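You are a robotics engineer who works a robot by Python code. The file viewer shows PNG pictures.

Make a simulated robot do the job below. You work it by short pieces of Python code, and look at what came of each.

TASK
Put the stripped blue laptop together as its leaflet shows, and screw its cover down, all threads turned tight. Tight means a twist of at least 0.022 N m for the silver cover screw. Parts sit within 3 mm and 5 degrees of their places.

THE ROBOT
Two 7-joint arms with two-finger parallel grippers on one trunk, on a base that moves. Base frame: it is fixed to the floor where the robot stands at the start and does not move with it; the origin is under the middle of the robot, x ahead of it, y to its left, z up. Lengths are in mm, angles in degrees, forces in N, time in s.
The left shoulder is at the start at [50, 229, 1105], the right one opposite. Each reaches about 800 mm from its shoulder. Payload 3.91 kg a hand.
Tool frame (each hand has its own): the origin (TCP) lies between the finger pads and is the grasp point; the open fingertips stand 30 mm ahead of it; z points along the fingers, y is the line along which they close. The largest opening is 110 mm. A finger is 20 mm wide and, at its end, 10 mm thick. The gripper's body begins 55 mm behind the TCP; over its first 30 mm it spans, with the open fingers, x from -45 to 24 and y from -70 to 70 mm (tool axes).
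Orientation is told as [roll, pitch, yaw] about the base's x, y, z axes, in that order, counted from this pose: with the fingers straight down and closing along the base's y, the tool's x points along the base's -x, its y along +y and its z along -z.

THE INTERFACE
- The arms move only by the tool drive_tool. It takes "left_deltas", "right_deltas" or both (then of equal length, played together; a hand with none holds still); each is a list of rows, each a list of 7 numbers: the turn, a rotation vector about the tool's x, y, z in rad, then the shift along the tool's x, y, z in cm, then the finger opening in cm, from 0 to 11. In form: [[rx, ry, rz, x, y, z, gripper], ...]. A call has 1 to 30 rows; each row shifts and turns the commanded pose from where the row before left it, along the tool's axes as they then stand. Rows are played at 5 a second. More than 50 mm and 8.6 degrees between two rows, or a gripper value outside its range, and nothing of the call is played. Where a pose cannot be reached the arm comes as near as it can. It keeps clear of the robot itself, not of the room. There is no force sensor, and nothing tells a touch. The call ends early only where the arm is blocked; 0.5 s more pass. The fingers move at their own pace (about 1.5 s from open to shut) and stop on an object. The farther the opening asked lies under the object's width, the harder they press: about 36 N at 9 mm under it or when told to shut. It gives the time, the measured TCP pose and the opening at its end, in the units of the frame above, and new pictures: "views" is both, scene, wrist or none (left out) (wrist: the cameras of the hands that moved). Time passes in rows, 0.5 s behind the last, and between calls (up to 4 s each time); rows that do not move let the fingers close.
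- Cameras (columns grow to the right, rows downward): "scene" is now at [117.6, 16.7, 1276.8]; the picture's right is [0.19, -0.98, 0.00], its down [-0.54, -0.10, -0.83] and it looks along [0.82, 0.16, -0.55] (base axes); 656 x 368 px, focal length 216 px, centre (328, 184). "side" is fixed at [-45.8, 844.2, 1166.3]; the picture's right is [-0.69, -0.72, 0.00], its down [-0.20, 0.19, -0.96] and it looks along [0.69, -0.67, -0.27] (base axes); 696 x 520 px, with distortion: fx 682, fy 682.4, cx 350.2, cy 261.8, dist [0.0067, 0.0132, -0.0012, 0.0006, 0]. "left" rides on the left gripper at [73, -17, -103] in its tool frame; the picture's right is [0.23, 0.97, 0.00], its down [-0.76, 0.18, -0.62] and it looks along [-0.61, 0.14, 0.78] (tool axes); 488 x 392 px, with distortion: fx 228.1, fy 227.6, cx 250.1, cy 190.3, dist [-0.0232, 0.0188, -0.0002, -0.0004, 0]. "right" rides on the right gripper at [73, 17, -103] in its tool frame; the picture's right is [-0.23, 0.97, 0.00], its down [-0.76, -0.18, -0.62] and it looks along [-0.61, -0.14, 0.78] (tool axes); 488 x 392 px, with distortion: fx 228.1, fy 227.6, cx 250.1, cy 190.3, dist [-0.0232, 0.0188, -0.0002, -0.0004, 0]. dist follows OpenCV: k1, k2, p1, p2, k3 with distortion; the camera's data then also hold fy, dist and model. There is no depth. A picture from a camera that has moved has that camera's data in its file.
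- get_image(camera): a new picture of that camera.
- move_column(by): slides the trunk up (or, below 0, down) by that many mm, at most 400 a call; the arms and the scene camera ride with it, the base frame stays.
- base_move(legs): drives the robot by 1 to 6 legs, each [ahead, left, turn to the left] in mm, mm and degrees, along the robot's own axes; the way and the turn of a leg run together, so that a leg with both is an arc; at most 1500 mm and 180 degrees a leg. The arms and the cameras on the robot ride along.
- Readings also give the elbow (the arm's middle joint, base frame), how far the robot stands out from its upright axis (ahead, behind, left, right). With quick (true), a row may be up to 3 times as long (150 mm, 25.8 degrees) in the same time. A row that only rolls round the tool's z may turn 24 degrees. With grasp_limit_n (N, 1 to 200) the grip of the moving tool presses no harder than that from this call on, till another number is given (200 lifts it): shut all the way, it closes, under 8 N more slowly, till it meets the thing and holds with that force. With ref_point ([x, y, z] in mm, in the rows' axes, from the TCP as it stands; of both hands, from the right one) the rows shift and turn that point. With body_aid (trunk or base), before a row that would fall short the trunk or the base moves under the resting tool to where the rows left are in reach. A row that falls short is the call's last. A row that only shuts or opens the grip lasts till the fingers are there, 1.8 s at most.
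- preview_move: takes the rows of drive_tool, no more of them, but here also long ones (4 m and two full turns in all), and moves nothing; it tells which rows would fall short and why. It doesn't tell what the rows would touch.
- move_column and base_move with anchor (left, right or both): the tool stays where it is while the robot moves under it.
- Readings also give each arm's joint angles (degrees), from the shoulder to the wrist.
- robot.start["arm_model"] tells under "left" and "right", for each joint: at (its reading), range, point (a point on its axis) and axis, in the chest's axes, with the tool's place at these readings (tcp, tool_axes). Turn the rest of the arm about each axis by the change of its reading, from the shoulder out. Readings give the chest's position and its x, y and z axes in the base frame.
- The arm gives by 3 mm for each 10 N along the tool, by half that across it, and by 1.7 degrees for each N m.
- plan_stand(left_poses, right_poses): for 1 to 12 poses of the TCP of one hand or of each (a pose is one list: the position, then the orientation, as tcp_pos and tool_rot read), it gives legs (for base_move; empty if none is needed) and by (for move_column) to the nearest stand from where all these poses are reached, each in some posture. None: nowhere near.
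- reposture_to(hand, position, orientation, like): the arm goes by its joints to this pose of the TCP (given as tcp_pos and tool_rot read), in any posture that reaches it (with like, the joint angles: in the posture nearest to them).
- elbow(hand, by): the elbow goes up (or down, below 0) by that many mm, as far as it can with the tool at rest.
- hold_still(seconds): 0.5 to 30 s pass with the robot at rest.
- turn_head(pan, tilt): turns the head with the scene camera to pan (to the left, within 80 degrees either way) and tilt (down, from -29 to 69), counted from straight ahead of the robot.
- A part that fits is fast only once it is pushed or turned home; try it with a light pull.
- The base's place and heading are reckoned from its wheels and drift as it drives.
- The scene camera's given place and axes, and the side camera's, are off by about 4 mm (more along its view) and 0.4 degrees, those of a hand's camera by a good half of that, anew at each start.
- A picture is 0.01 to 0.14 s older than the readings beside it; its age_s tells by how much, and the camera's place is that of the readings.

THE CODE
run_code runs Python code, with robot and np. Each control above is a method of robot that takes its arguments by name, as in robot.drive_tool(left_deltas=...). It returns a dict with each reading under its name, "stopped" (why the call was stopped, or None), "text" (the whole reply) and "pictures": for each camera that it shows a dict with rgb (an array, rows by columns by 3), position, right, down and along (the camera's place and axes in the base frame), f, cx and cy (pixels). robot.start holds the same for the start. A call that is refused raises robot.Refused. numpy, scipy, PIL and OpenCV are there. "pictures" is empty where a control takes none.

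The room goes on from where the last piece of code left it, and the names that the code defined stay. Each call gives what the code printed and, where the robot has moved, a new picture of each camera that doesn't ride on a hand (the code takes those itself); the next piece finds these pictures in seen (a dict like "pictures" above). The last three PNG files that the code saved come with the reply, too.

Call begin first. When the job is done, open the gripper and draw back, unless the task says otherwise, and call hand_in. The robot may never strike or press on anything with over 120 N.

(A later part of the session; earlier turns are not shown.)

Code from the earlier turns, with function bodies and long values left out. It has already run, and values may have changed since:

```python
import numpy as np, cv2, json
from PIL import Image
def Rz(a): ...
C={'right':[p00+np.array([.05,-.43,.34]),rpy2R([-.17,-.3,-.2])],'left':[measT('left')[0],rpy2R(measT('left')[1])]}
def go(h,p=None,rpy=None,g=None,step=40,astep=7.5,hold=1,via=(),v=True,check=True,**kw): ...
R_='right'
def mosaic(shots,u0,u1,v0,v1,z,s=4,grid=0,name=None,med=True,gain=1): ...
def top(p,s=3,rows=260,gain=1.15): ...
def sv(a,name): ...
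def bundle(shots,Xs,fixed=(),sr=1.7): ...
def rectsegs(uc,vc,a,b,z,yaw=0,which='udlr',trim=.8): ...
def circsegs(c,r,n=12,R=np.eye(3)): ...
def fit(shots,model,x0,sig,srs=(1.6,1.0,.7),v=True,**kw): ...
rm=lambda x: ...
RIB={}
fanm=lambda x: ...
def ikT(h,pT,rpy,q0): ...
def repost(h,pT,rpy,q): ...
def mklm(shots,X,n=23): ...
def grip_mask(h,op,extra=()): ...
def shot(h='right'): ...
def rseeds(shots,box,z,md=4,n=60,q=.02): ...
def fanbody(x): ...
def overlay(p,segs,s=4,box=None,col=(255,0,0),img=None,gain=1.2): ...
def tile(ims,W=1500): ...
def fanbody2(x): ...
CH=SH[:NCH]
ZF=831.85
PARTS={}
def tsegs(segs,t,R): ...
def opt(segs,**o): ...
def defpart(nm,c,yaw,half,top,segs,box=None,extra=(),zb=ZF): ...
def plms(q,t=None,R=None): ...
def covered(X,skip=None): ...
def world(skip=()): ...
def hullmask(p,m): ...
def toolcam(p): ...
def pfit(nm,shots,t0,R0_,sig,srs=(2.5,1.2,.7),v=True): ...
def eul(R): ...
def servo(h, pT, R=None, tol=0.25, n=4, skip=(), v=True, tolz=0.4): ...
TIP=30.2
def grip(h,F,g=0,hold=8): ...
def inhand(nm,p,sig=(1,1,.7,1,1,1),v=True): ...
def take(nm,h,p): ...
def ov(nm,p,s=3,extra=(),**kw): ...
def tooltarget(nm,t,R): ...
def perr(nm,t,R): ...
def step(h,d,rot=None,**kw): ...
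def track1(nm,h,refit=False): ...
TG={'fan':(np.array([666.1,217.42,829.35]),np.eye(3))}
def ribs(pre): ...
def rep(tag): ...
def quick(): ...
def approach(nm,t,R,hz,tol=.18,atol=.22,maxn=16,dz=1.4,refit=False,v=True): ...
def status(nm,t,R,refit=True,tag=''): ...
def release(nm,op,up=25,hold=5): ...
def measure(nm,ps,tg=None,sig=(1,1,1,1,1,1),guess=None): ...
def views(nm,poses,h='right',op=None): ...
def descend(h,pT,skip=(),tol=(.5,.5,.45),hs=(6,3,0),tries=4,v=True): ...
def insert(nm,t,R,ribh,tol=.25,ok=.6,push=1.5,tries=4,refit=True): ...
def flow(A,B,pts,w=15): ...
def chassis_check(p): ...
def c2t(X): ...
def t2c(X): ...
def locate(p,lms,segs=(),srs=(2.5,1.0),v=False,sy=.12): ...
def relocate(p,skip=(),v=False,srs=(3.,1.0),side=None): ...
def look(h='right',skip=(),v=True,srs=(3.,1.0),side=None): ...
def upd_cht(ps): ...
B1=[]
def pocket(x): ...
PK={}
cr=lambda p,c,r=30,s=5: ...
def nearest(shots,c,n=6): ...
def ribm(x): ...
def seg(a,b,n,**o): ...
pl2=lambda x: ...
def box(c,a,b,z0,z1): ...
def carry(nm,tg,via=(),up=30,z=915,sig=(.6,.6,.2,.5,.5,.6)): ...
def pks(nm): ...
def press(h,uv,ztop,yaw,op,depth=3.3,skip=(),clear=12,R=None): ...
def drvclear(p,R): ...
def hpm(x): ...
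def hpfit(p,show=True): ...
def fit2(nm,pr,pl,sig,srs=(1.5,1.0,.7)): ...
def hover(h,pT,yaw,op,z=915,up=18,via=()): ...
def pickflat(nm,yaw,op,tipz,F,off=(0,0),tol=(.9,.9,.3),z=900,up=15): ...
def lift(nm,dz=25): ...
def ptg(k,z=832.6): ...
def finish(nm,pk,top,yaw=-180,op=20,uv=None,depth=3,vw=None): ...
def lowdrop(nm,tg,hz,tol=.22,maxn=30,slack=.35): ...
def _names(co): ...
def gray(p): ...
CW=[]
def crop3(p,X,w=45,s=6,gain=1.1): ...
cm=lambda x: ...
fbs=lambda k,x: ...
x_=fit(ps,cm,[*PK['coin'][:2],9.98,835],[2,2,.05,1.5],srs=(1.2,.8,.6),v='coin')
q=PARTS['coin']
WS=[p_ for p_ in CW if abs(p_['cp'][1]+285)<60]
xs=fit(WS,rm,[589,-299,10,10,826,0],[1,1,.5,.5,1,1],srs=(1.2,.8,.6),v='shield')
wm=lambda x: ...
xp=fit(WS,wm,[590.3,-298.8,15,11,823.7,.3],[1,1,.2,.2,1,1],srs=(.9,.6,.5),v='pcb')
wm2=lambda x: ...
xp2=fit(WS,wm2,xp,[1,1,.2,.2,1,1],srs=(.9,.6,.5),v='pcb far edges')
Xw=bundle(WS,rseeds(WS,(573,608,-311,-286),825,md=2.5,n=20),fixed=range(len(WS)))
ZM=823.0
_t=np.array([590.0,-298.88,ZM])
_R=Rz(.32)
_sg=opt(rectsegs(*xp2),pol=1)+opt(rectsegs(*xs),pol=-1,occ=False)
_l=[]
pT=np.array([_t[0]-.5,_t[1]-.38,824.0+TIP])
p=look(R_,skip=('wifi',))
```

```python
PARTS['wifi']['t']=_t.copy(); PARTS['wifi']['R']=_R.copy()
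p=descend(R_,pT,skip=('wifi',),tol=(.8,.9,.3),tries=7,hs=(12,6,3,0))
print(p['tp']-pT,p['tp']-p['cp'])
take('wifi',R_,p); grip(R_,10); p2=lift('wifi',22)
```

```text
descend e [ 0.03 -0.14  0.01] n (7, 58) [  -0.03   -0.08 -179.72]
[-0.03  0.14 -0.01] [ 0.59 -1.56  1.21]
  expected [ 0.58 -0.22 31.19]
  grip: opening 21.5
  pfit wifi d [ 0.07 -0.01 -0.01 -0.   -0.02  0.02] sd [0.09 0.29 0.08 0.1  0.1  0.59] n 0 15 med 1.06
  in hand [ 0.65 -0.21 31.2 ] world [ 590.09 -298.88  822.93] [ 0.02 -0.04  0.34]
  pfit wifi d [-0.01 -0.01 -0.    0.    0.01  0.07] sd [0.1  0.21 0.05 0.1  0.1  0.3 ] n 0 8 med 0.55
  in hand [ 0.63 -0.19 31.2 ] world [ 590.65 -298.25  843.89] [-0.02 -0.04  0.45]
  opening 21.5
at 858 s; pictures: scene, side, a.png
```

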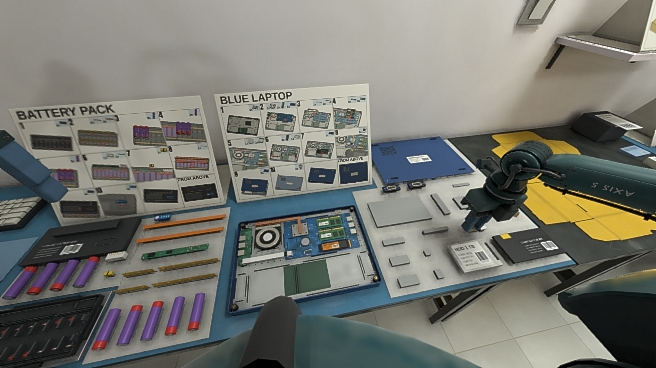

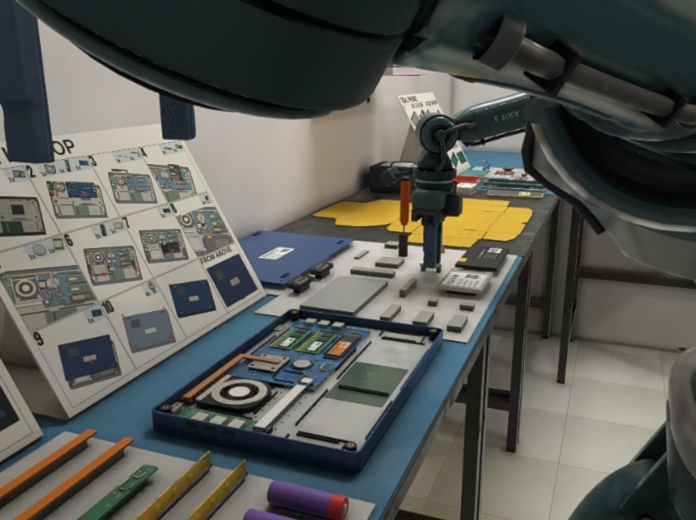

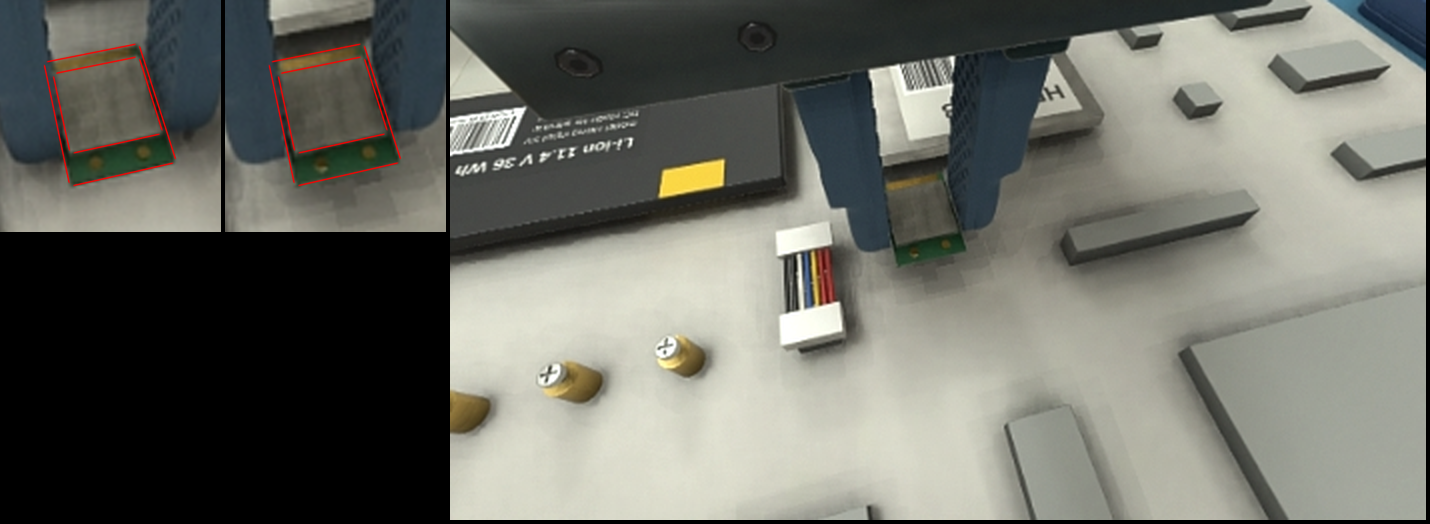

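```python
TG['wifi']=ptg('wifi')
q=PARTS['wifi']; q['gt'][1]=-.3; gsave=(q['gt'].copy(),q['gR'].copy())
p=carry('wifi',TG['wifi'],up=16,z=900,sig=(.1,.1,.05,.1,.1,.05)); print(q['gt'],gsave[0]); q['gt'],q['gR']=gsave
a0=ov('wifi',p,5,pks('wifi'))
def insert1(nm,t,R,ribh,tol=.22,push=1.0,refit=False,maxn=24,dz=1.35):
    h=PARTS[nm]['held']; p=approach(nm,t,R,ribh+.6,tol=tol,v=False,maxn=maxn)
    if p is None: p=track1(nm,h)
    b0=(p['tp']-p['cp'])[2]; e,a=perr(nm,t,R); print('  start above %.2f'%-e[2],'e',e[:2].round(2),'a',a.round(2),'n',p['n'],'sd',p['sd'].round(2))
    for j in range(8):
        step(h,np.array([0,0,-dz]),hold=2); p,e,a=status(nm,t,R,refit)
        if (p['tp']-p['cp'])[2]-b0>push or -e[2]<-.3: break
    PARTS[nm]['load']=(p['tp']-p['cp'])[2]-b0; return p,e
p,e=insert1('wifi',*TG['wifi'],1.6)
sv(tile([a0,ov('wifi',p,6,pks('wifi')),top(p,2)]),'a.png')
```

```text
r cmd [633.5 157.  879.8] [ -0.   -0.1 179.8] err [-1.1 -1.7 -1.2] [-0.23  0.   -0.04] open 21.5 J [  64   11  -78   95 -114   98   79] t 861.3
  loc ch [633.91 157.05 878.32] -prior [-0.3  -0.3  -0.76] [-0.11  0.17 -0.16] sd [0.04 0.03 0.03] n (76, 445) med 0.38
  pfit wifi d [-0.04 -0.    0.01 -0.   -0.01 -0.  ] sd [0.07 0.1  0.05 0.1  0.1  0.05] n 0 14 med 1.50
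  in hand [ 0.6 -0.3 31.2] world [634.36 157.22 847.12] [-0.25  0.16 -0.35]
[ 0.6 -0.3 31.2] [ 0.63 -0.3  31.2 ]
  start above 2.58 e [0.18 0.21] a [ 0.22 -0.12  0.17] n (66, 416) sd [0.03 0.03 0.03]
   above 1.48 e [0.24 0.19] a [ 0.23 -0.13  0.16] act-cmd [ 2.11  0.28 -1.98] gt [ 0.63 -0.3  31.2 ] op 21.5
   above 0.82 e [0.26 0.45] a [ 0.09 -0.05  0.12] act-cmd [ 2.05 -0.06 -1.29] gt [ 0.63 -0.3  31.2 ] op 21.5
   above 0.82 e [0.55 0.26] a [0.14 0.01 0.18] act-cmd [1.72 0.16 0.06] gt [ 0.63 -0.3  31.2 ] op 21.5
at 873 s; pictures: scene, side, a.png
```

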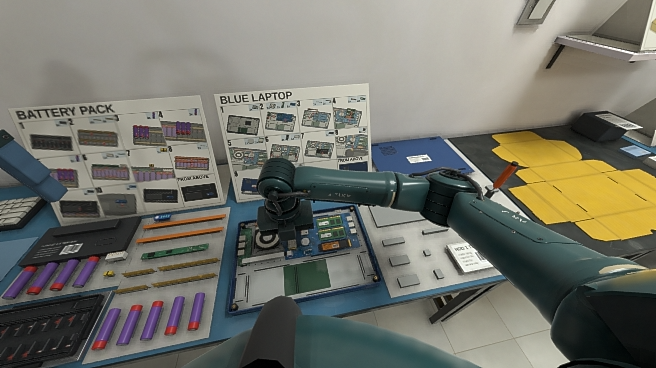

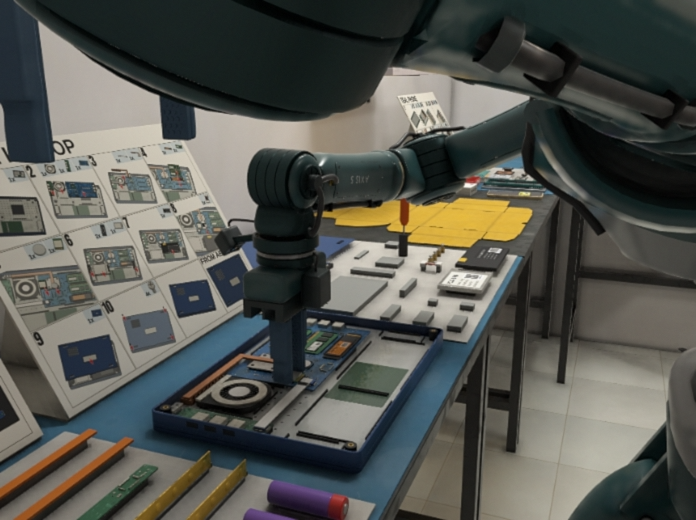

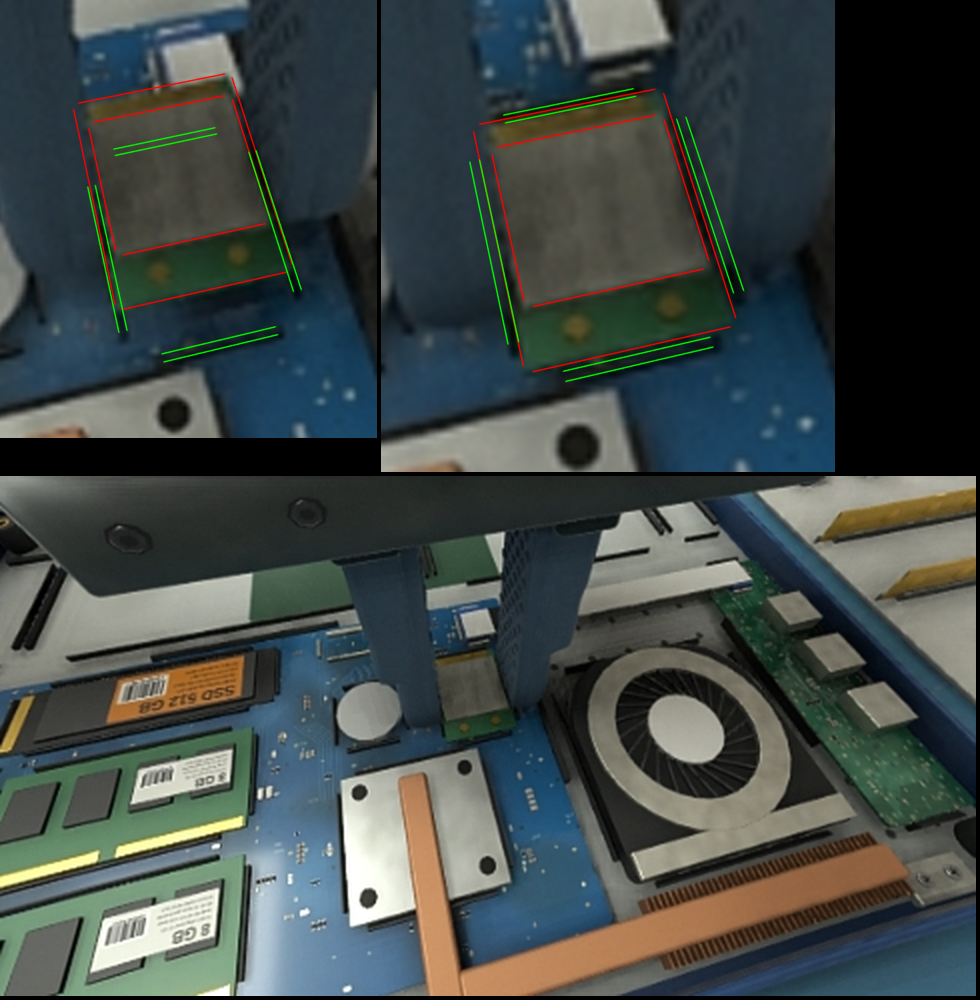

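```python
step(R_,np.array([0,0,1.5]),hold=1)
release('wifi',25,up=16)
ps=views('wifi',[([625,158,880],[0,0,-180])],op=90); measure('wifi',ps,TG['wifi'],guess=TG['wifi'],sig=(1,1,1,1,1,1)); a0=ov('wifi',ps[0],5,pks('wifi'))
e,a=perr('wifi',*TG['wifi'])
if np.abs(e[:2]).max()<.8:
    ims=finish('wifi',pks('wifi'),835.2,yaw=-180,op=0,uv=TG['wifi'][0][:2]+[-.7,0]); sv(tile([a0]+ims),'a.png')
else: sv(a0,'a.png')
```

```text
pfit wifi d [ 2.93 -1.3   8.81  0.65 -1.08 -0.47] sd [0.61 0.1  1.33 1.1  0.98 0.45] n 1 49 med 1.51
  wifi off by [ 2.93 -1.31  8.81] deg [ 0.64 -1.08 -0.47] at [638.39 157.37 841.41]
at 876 s; pictures: scene, side, a.png
```

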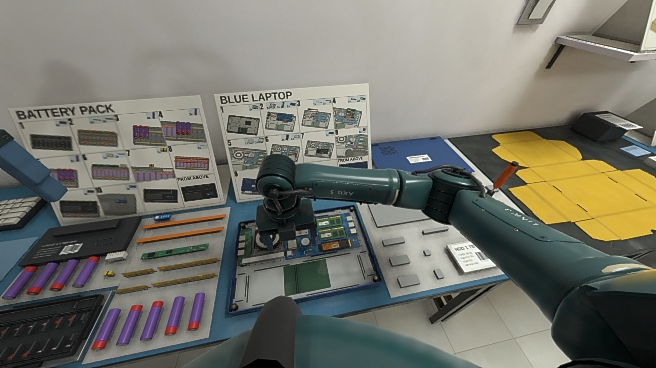

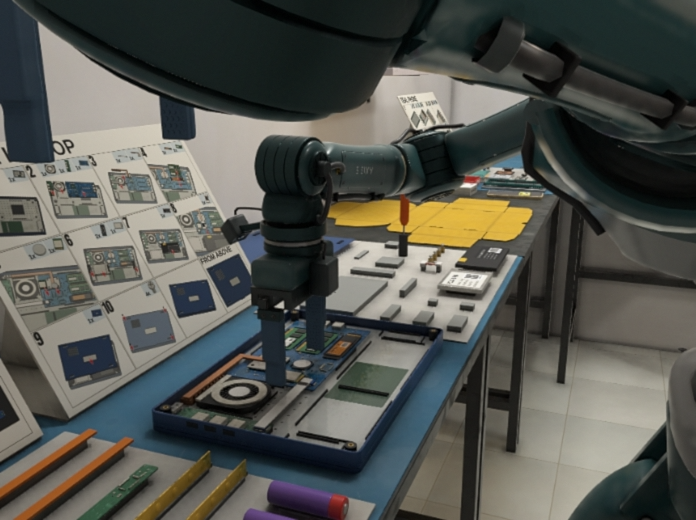

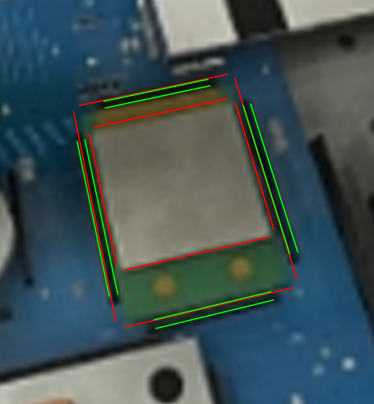

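```python
q=PARTS['wifi']; q['segs0']=q['segs']; q['segs']=q['segs0'][4:]
ps+=views('wifi',[([635,148,880],[0,0,-90])],op=90); measure('wifi',ps,TG['wifi'],guess=TG['wifi'],sig=(1,1,1,2,2,1)); a0=[ov('wifi',p_,5,pks('wifi')) for p_ in ps]
e,a=perr('wifi',*TG['wifi'])
if np.abs(e[:2]).max()<.8 and abs(e[2])<.8:
    ims=finish('wifi',pks('wifi'),835.2,yaw=-180,op=0,uv=TG['wifi'][0][:2]+[-.7,0]); sv(tile(a0+ims),'a.png')
else: sv(tile(a0),'a.png')
```

```text
pfit wifi d [-0.57 -0.45  0.27 -0.37  0.68 -0.14] sd [0.05 0.07 0.13 0.72 0.58 0.28] n 4 48 med 0.32
  wifi off by [-0.58 -0.45  0.27] deg [-0.37  0.68 -0.14] at [634.89 158.23 832.87]
  press: tips at z 835.22 (top 835.20) xy [0.11 0.39] force ~10 N (74, 441)
  pfit wifi d [-0.29 -0.15  0.29 -0.23  0.46 -0.07] sd [0.06 0.07 0.16 0.67 0.61 0.3 ] n 3 48 med 0.39
  wifi off by [-0.29 -0.15  0.29] deg [-0.23  0.46 -0.07] at [635.18 158.53 832.89]
at 894 s; pictures: scene, side, a.png
```

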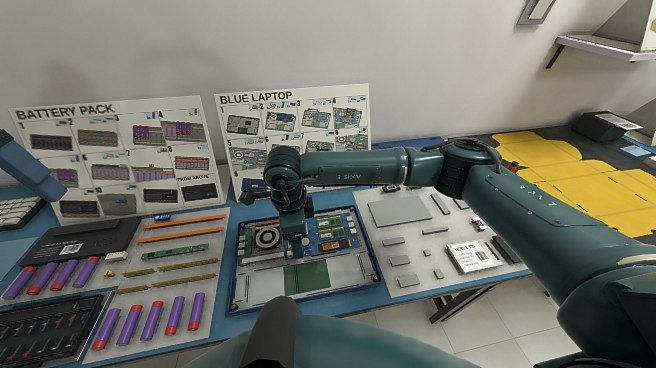

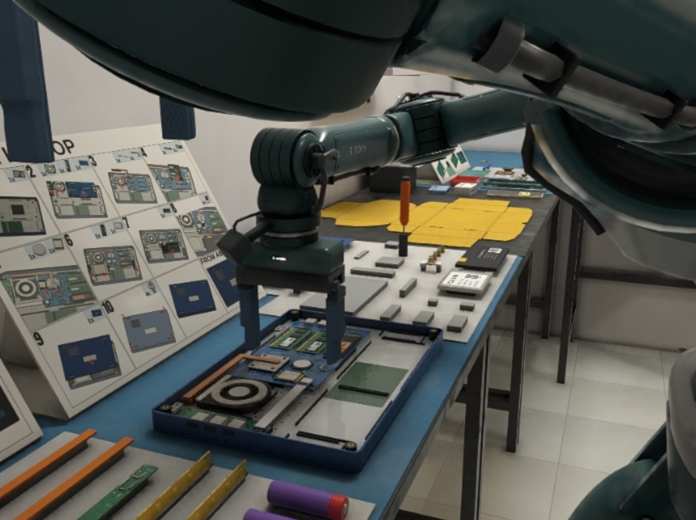

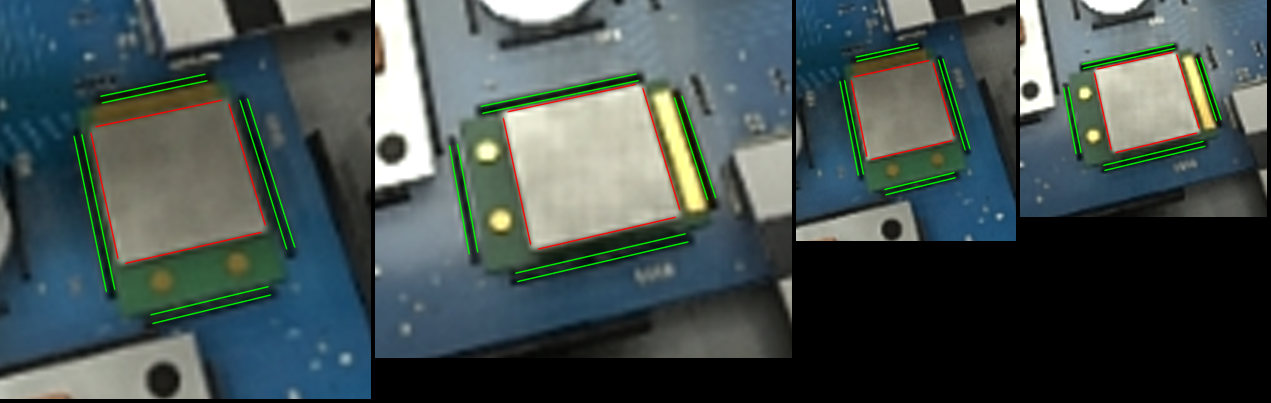

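```python
Image.open('p6.png').save('a.png'); Image.open('p7.png').save('b.png')
NS=[]
for pp,rp in [([560,240,890],[0,0,-90]),([550,270,885],[0,0,-135]),([545,270,885],[0,0,-180]),([545,200,890],[0,0,-180]),([545,100,890],[0,0,-180]),([545,0,885],[0,0,-180]),([550,0,885],[0,0,-135]),([550,-5,885],[0,0,-90]),([555,0,885],[0,0,-45]),([560,0,885],[0,0,0])]:
    go(R_,pp,rp,g=100,hold=2,v=False); NS.append(look(R_,side='ch'))
sv(mosaic(NS,495,630,-35,300,831.5,4.4,grid=10),'c.png')
print({k:np.round(x,2).tolist() for k,x in RIB.items() if k[:2] in('hd','ba','sp','sL','sR')})
```

```text
loc ch [562.6  239.24 887.8 ] -prior [ 1.17 -1.08 -0.46] [-0.18  0.09 -0.11] sd [0.06 0.07 0.08] n (30, 219) med 0.40
  loc ch [553.27 270.44 883.45] -prior [ 0.64 -0.8  -0.53] [ 0.03 -0.03 -0.04] sd [0.08 0.07 0.11] n (23, 182) med 0.43
  loc ch [547.64 269.85 883.4 ] -prior [ 0.43 -0.76 -0.76] [-0.06 -0.08 -0.17] sd [0.08 0.08 0.13] n (12, 95) med 0.29
  loc ch [546.05 201.29 886.9 ] -prior [-0.12  0.13 -0.94] [ 0.02 -0.1  -0.07] sd [0.07 0.07 0.09] n (16, 133) med 0.28
  loc ch [547.23 100.34 888.63] -prior [-0.04 -0.59 -0.95] [ 0.01 -0.1  -0.07] sd [0.06 0.05 0.05] n (34, 239) med 0.33
  loc ch [546.12   1.87 882.36] -prior [ 0.53  0.18 -1.26] [ 0.07  0.02 -0.12] sd [0.06 0.05 0.1 ] n (32, 173) med 0.24
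  loc ch [551.31   1.04 883.77] -prior [-0.21  0.02 -0.87] [-0.19 -0.05  0.01] sd [0.08 0.09 0.14] n (11, 93) med 0.31
  loc ch [550.97  -3.27 883.99] -prior [-0.39 -0.16  0.19] [-0.11 -0.01 -0.03] sd [0.07 0.1  0.11] n (30, 122) med 0.53
  loc ch [555.98   1.49 884.02] -prior [-0.43 -0.   -0.68] [-0.16  0.13  0.02] sd [0.06 0.09 0.11] n (39, 163) med 0.65
  loc ch [560.99   1.29 884.5 ] -prior [-0.92  0.67 -0.2 ] [-0.14 -0.07 -0.04] sd [0.1  0.09 0.19] n (21, 113) med 0.68
{'hd_u': [584.45, 208.57, 0.75, 40.11, 831.27, 0.01], 'hd_d': [512.1, 208.42, 0.63, 39.85, 831.94, -0.0], 'hd_l': [548.38, 259.52, 27.85, 0.75, 832.15, 0.0], 'hd_r': [547.91, 157.71, 28.39, 0.55, 831.48, 0.0], 'ba_u': [585.42, 80.5, 0.79, 57.84, 830.86, -0.05], 'ba_d': [511.08, 80.59, 0.63, 57.59, 831.53, 0.0], 'ba_l': [547.42, 155.04, 29.52, 2.48, 829.8, 0.0], 'ba_r': [548.22, 7.42, 28.83, 0.62, 831.28, 0.01]}
at 910 s; pictures: scene, side, a.png, b.png, c.png
```

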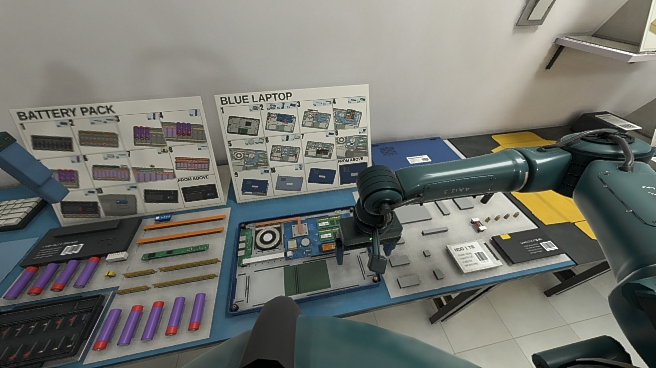

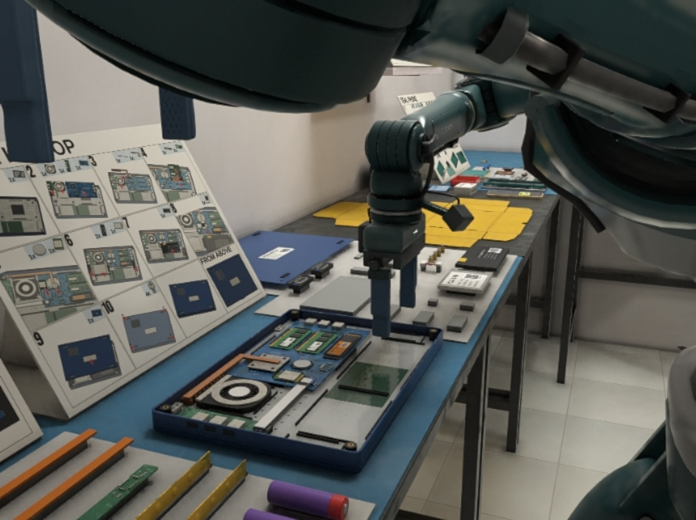

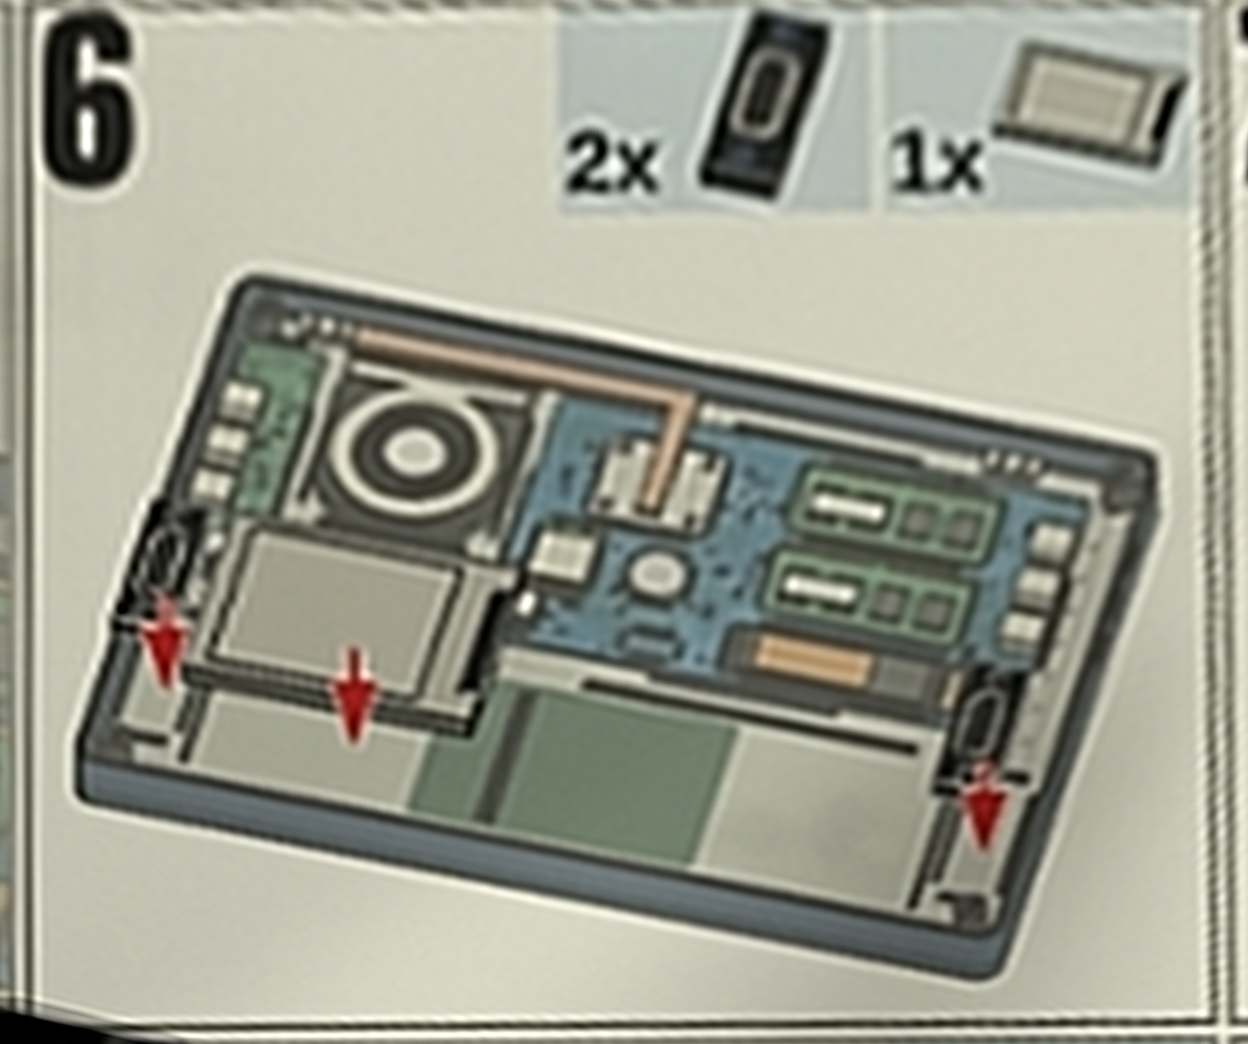

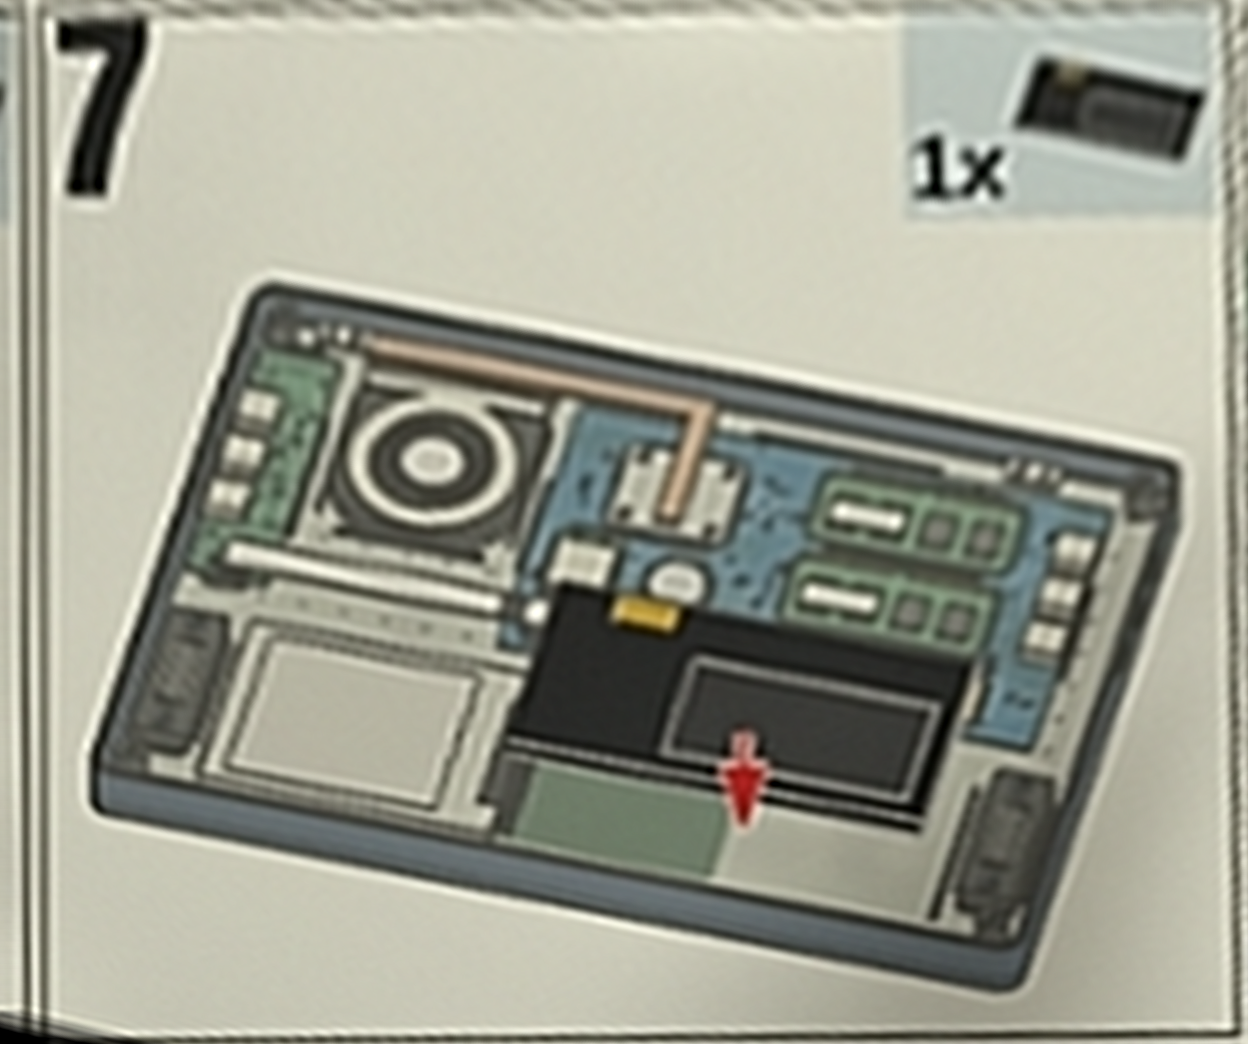

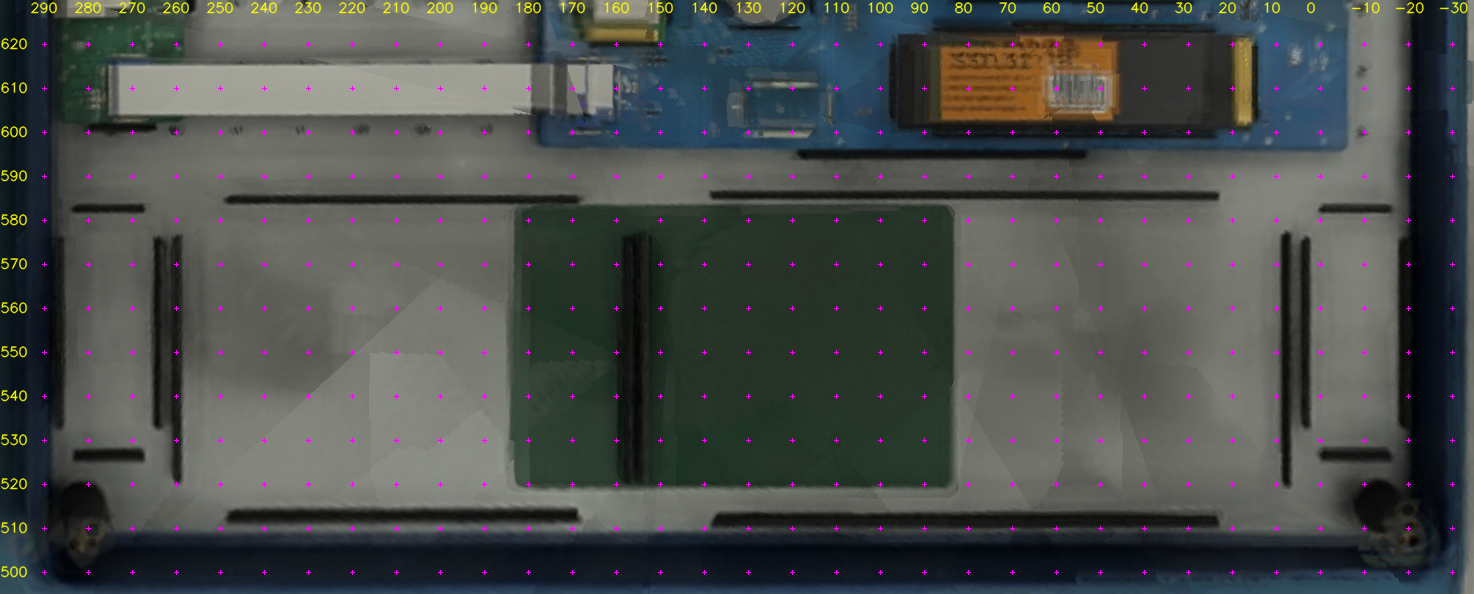

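```python
ALLC=[p_ for p_ in NS]+[p_ for p_ in CH+B1]
print(len(ALLC))
pm=lambda x:opt(pocket(x),pol=0)
for k,x0 in {'spL':[554.35,275.4,28,11,831.5,0,8,21.5,.6],'spR':[554.35,-7.9,28,11,831.5,0,8,21.5,.6],'hd':[548.27,208.5,36.1,51,831.5,0,40,28,.6],'ba':[548.25,80.55,37.1,73.1,831.5,0,57.5,28.5,.6]}.items():
    PK[k]=fit(ALLC,pm,x0,[1,1,.5,.5,.6,.3,.01,.01,.2],srs=(.9,.6,.5),v=k)
sv(tile([overlay(NS[0],pks('spL')+pks('hd'),3),overlay(NS[1],pks('spL'),4),overlay(NS[5],pks('spR'),4),overlay(NS[7],pks('spR'),4),overlay(NS[4],pks('ba'),3)]),'a.png')
for nm in ['hd','ba','sp1','sp2']:
    q=PARTS[nm]; print(nm,q['t'].round(2),eul(q['R']).round(2),q['half'],q['top'],len(q['lms']),[(s[0].round(1).tolist(),s[1].round(1).tolist()) for s in q['segs']])
```

```text
48
spL [554.12 275.31  28.28  11.12 831.55   0.11   8.    21.5    0.67] sd [0.02 0.02 0.02 0.01 0.05 0.07 0.01 0.01 0.02] n 546 med 0.11
spR [554.23  -7.16  28.22  10.08 831.18   0.01   8.    21.5    0.8 ] sd [0.02 0.02 0.02 0.01 0.04 0.06 0.01 0.01 0.02] n 748 med 0.08
hd [548.19 208.65  36.26  50.98 831.52   0.06  40.    28.     0.69] sd [0.01 0.01 0.01 0.01 0.03 0.02 0.01 0.01 0.01] n 1775 med 0.12
ba [548.26  80.61  37.22  73.12 831.09  -0.03  57.5   28.5    0.83] sd [0.01 0.01 0.01 0.01 0.02 0.01 0.01 0.01 0.01] n 2430 med 0.12
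hd [ 524.6  -265.08  831.85] [0.  0.  0.2] [34.35 49.62] 7.3 28 [([34.3, -48.8, 7.4], [34.3, 48.8, 7.4]), ([-34.3, -48.8, 7.4], [-34.3, 48.8, 7.4]), ([-33.5, 49.6, 7.4], [33.5, 49.6, 7.4]), ([-33.5, -49.6, 7.4], [33.5, -49.6, 7.4])]
ba [ 524.67 -414.87  831.85] [0.   0.   0.06] [35.87 71.93] 7.2 33 [([35.9, -71.1, 6.5], [35.9, 71.1, 6.5]), ([-35.9, -71.1, 6.5], [-35.9, 71.1, 6.5]), ([-35.1, 71.9, 6.5], [35.1, 71.9, 6.5]), ([-35.1, -71.9, 6.5], [35.1, -71.9, 6.5])]
sp1 [ 766.39 -156.8   831.85] [0.   0.   0.11] [ 9.95 26.83] 8.8 6 [([10.0, -26.0, 7.5], [10.0, 26.0, 7.5]), ([-10.0, -26.0, 7.5], [-10.0, 26.0, 7.5]), ([-9.2, 26.8, 7.5], [9.2, 26.8, 7.5]), ([-9.2, -26.8, 7.5], [9.2, -26.8, 7.5])]
sp2 [ 766.57 -240.7   831.85] [ 0.    0.   -0.07] [ 9.91 26.99] 8.8 5 [([9.9, -26.2, 7.4], [9.9, 26.2, 7.4]), ([-9.9, -26.2, 7.4], [-9.9, 26.2, 7.4]), ([-9.1, 27.0, 7.4], [9.1, 27.0, 7.4]), ([-9.1, -27.0, 7.4], [9.1, -27.0, 7.4])]
at 910 s; pictures: a.png
```

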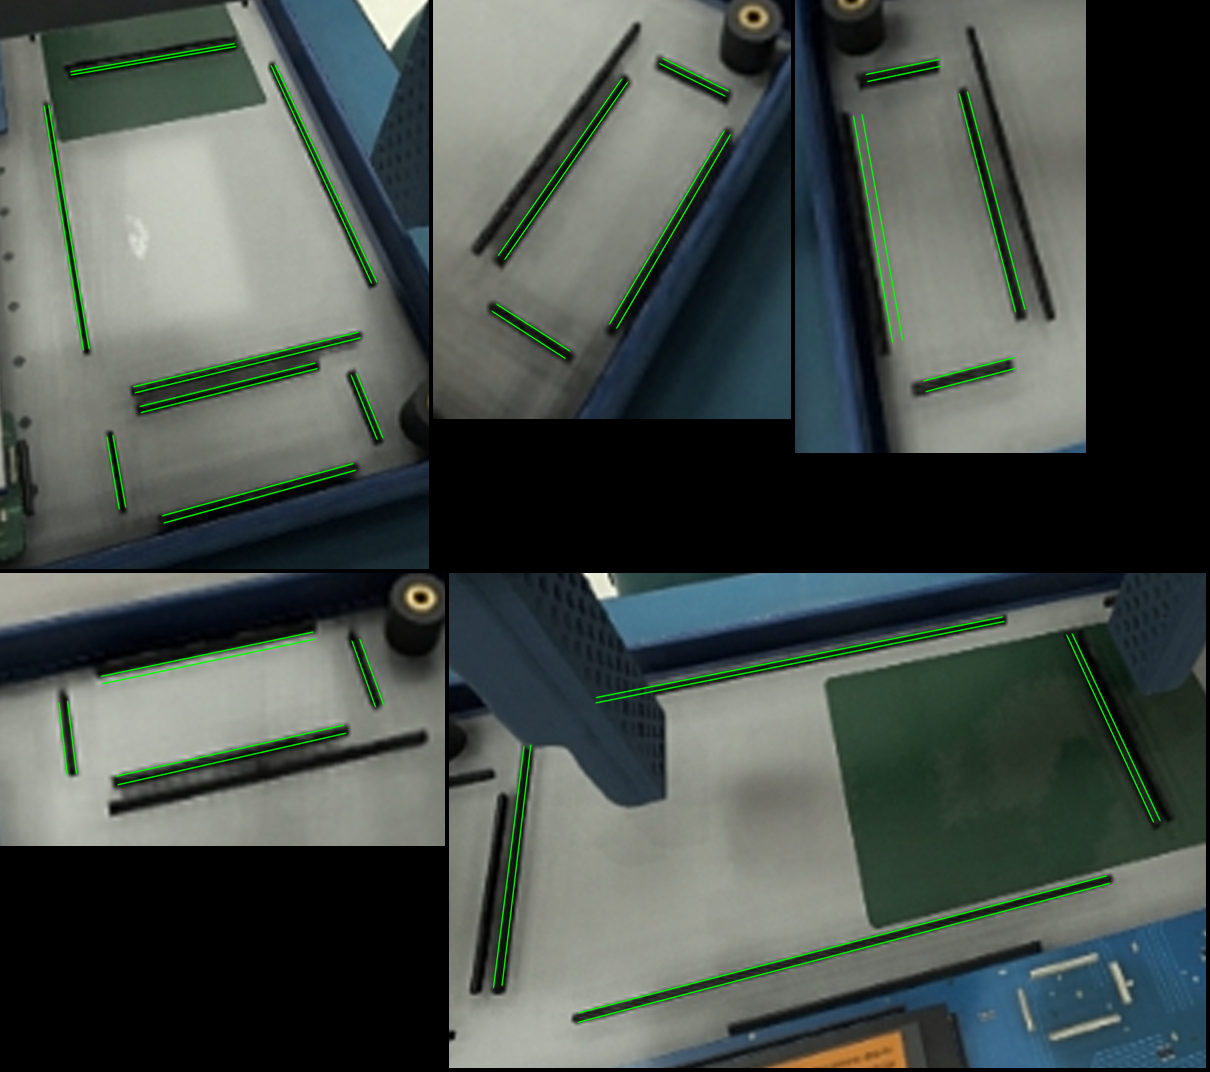

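```python
PK['spR']=np.array([554.2,-8.2,28.28,11.12,831.5,0.03,8,21.5,.67]); PK['spL'][0]=554.2
ZFL=829.35
for k in ['hd','ba']: TG[k]=(np.array([PK[k][0],PK[k][1],ZFL]),Rz(0.02))
q=PARTS['hd']; pT=np.array([q['t'][0],q['t'][1]-.38,ZF+3.0+TIP])
hover(R_,pT,-179.8,108,z=900,up=20)
p=look(R_,skip=('hd',)); t0_,R0_=q['t'].copy(),q['R'].copy(); measure('hd',[p],sig=(1,1,.05,.05,.05,1)); print(q['t']-t0_)
sv(tile([ov('hd',p,3),top(p,2)]),'a.png')
```

```text
r cmd [ 524.6 -265.5  885. ] [   0.     0.  -179.8] err [ 0.4 -0.6  0.2] [-0.3   0.1   0.17] open 108.0 J [  69   95  -88  126 -100   74   32] t 915.8
  loc mat [ 525.66 -265.83  886.14] -prior [0.8  0.02 1.  ] [-0.07  0.03  0.11] sd [0.08 0.1  0.06] n (12, 67) med 0.23
  pfit hd d [0.01 0.01 0.03 0.05 0.01 0.1 ] sd [0.04 0.03 0.05 0.07 0.05 0.06] n 28 71 med 0.54
[0.01 0.01 0.03]
at 916 s; pictures: scene, side, a.png
```

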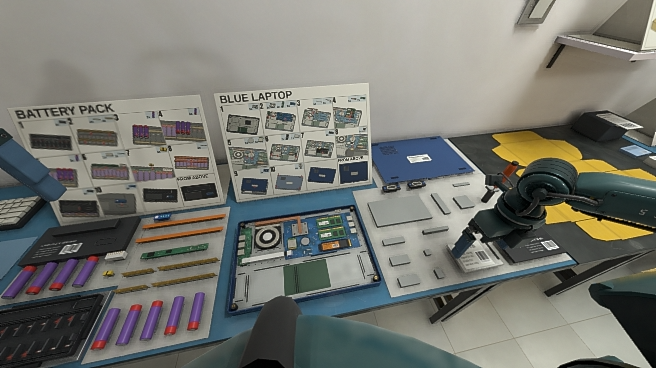

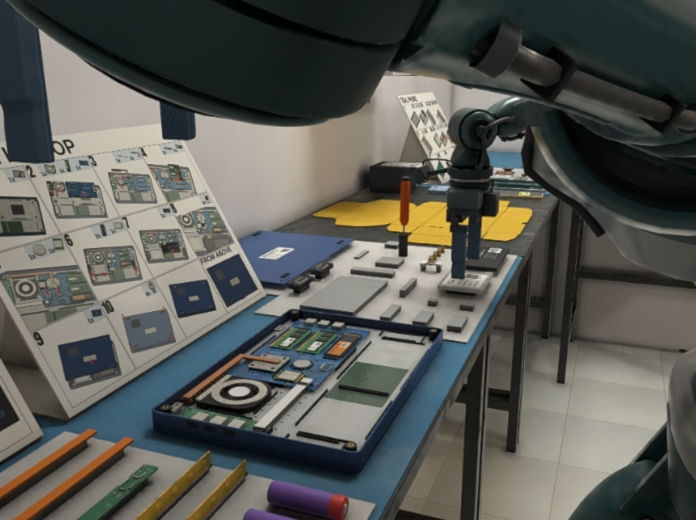

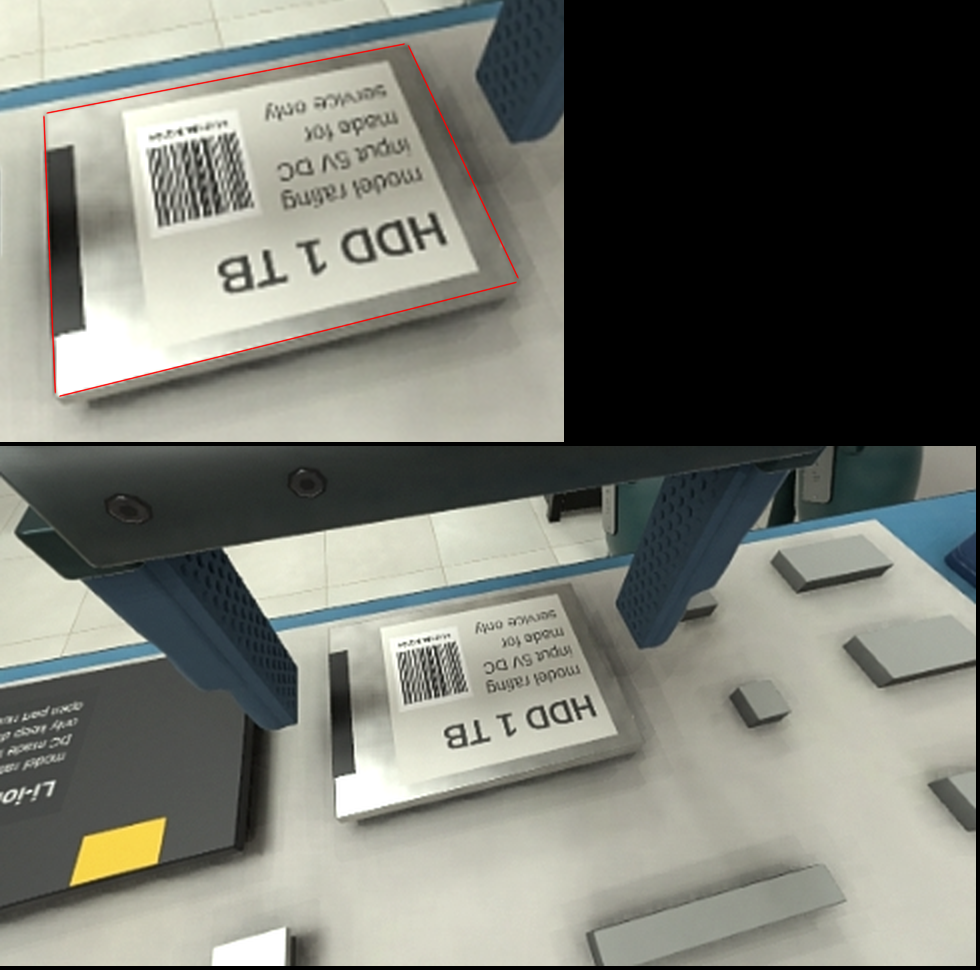

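```python
q=PARTS['hd']; q['t'],q['R']=t0_.copy(),Rz(.25)
p=descend(R_,pT,tol=(.8,.9,.4),tries=6,hs=(8,3,0))
take('hd',R_,p); grip(R_,20); p2=lift('hd',22)
```

```text
descend e [ 0.02  0.16 -0.44] n (30, 89) [   0.22   -0.07 -179.59]
  descend e [0.04 0.16 0.59] n (30, 85) [   0.21   -0.05 -179.59]
  descend e [-0.84 -0.59  0.31] n (31, 88) [   0.21   -0.06 -179.56]
  descend e [0.42 0.43 0.41] n (30, 89) [   0.22   -0.06 -179.59]
  descend e [-0.34 -0.08 -0.08] n (30, 90) [   0.21   -0.07 -179.59]
  expected [-0.3  -0.43 33.27]
  grip: opening 99.6
  pfit hd d [-0.35 -0.33  0.08 -0.08  1.92  0.09] sd [0.06 0.03 0.09 0.11 0.13 0.07] n 27 56 med 0.72
  in hand [-0.65 -0.1  33.19] world [ 524.2  -265.41  831.92] [-0.08  1.98  0.32]
  pfit hd d [ 0.45 -0.05 -0.03  0.07 -1.84 -0.02] sd [0.04 0.03 0.06 0.09 0.12 0.06] n 28 52 med 0.38
  in hand [-0.2  -0.05 33.24] world [ 525.16 -264.7   854.09] [-0.    0.09  0.33]
  opening 99.6
at 927 s; pictures: scene, side, a.png
```

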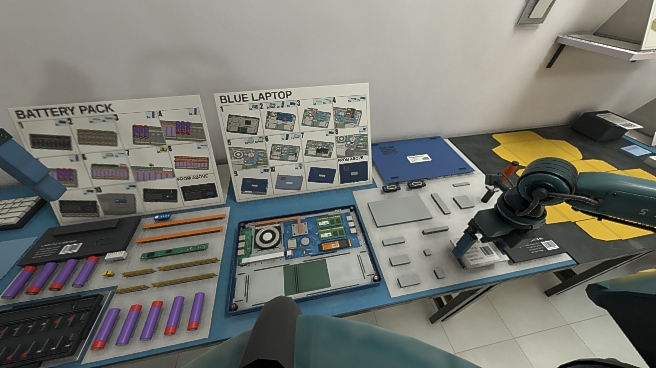

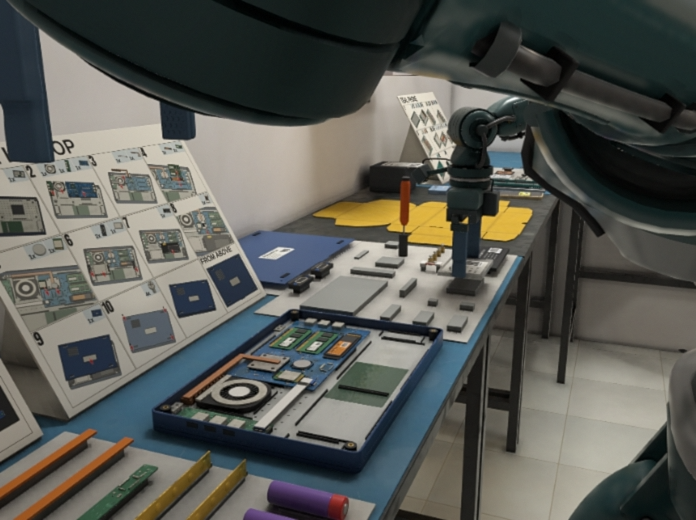

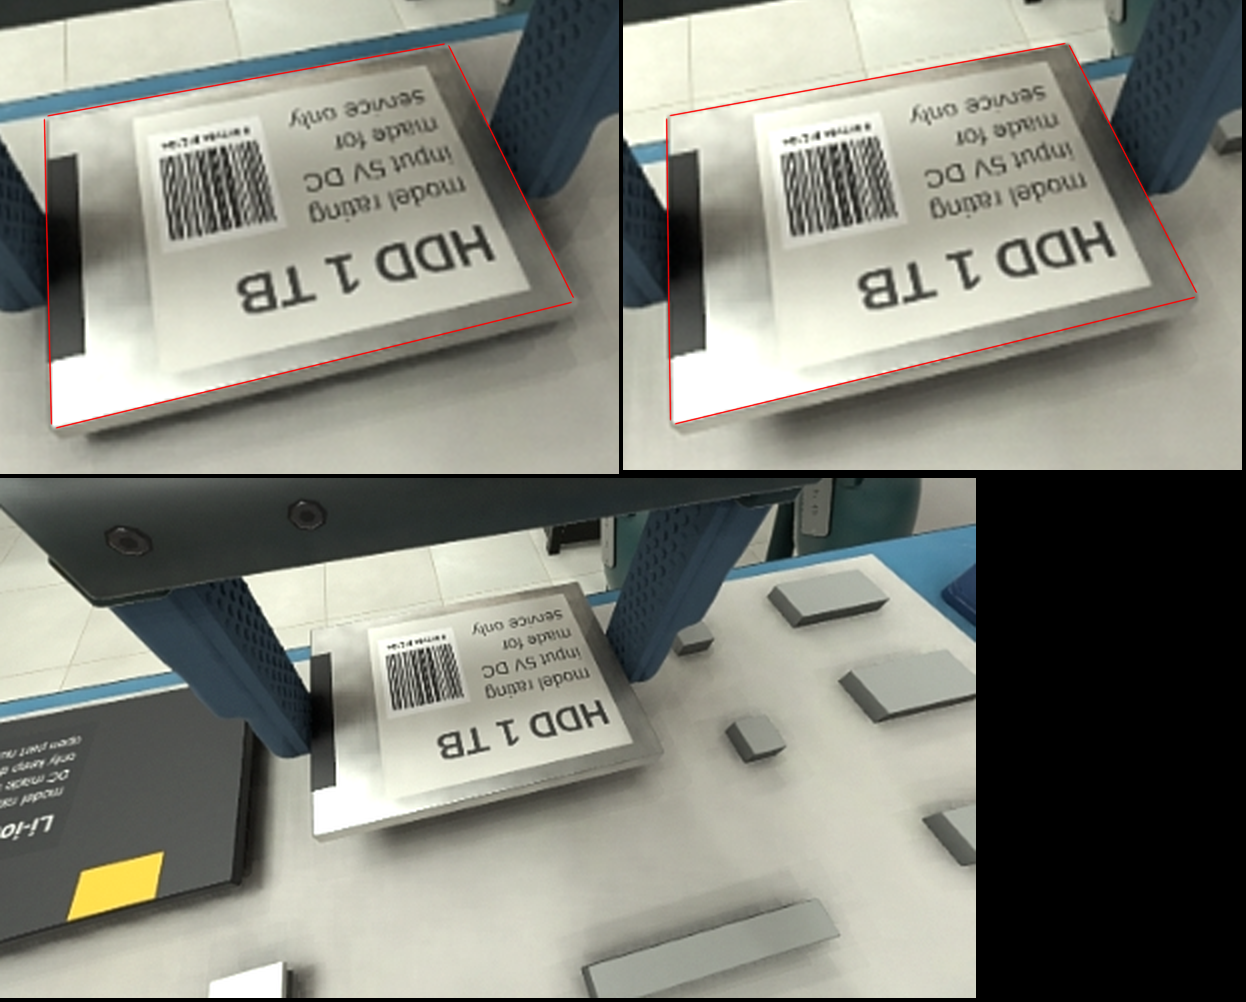

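```python
p=carry('hd',TG['hd'],up=20,z=905,sig=(.3,.3,.1,.3,.3,.3))
sv(tile([ov('hd',p,3,pks('hd')),top(p,2)]),'a.png')
```

```text
r cmd [546.9 207.2 882.6] [   0.2    0.  -179.8] err [-0.2  0.7 -1.3] [-0.1   0.12  0.15] open 99.6 J [  71    3  -90  103 -108   94   98] t 930.8
  loc ch [548.16 209.4  881.06] -prior [-0.12  0.25 -0.75] [ 0.04 -0.05 -0.01] sd [0.08 0.08 0.14] n (10, 109) med 0.32
  pfit hd d [-0.02  0.03 -0.09  0.26 -0.04 -0.15] sd [0.05 0.03 0.08 0.11 0.1  0.06] n 28 49 med 0.22
  in hand [-0.22 -0.08 33.33] world [547.94 209.35 847.73] [ 0.24 -0.01 -0.05]
at 931 s; pictures: scene, side, a.png
```

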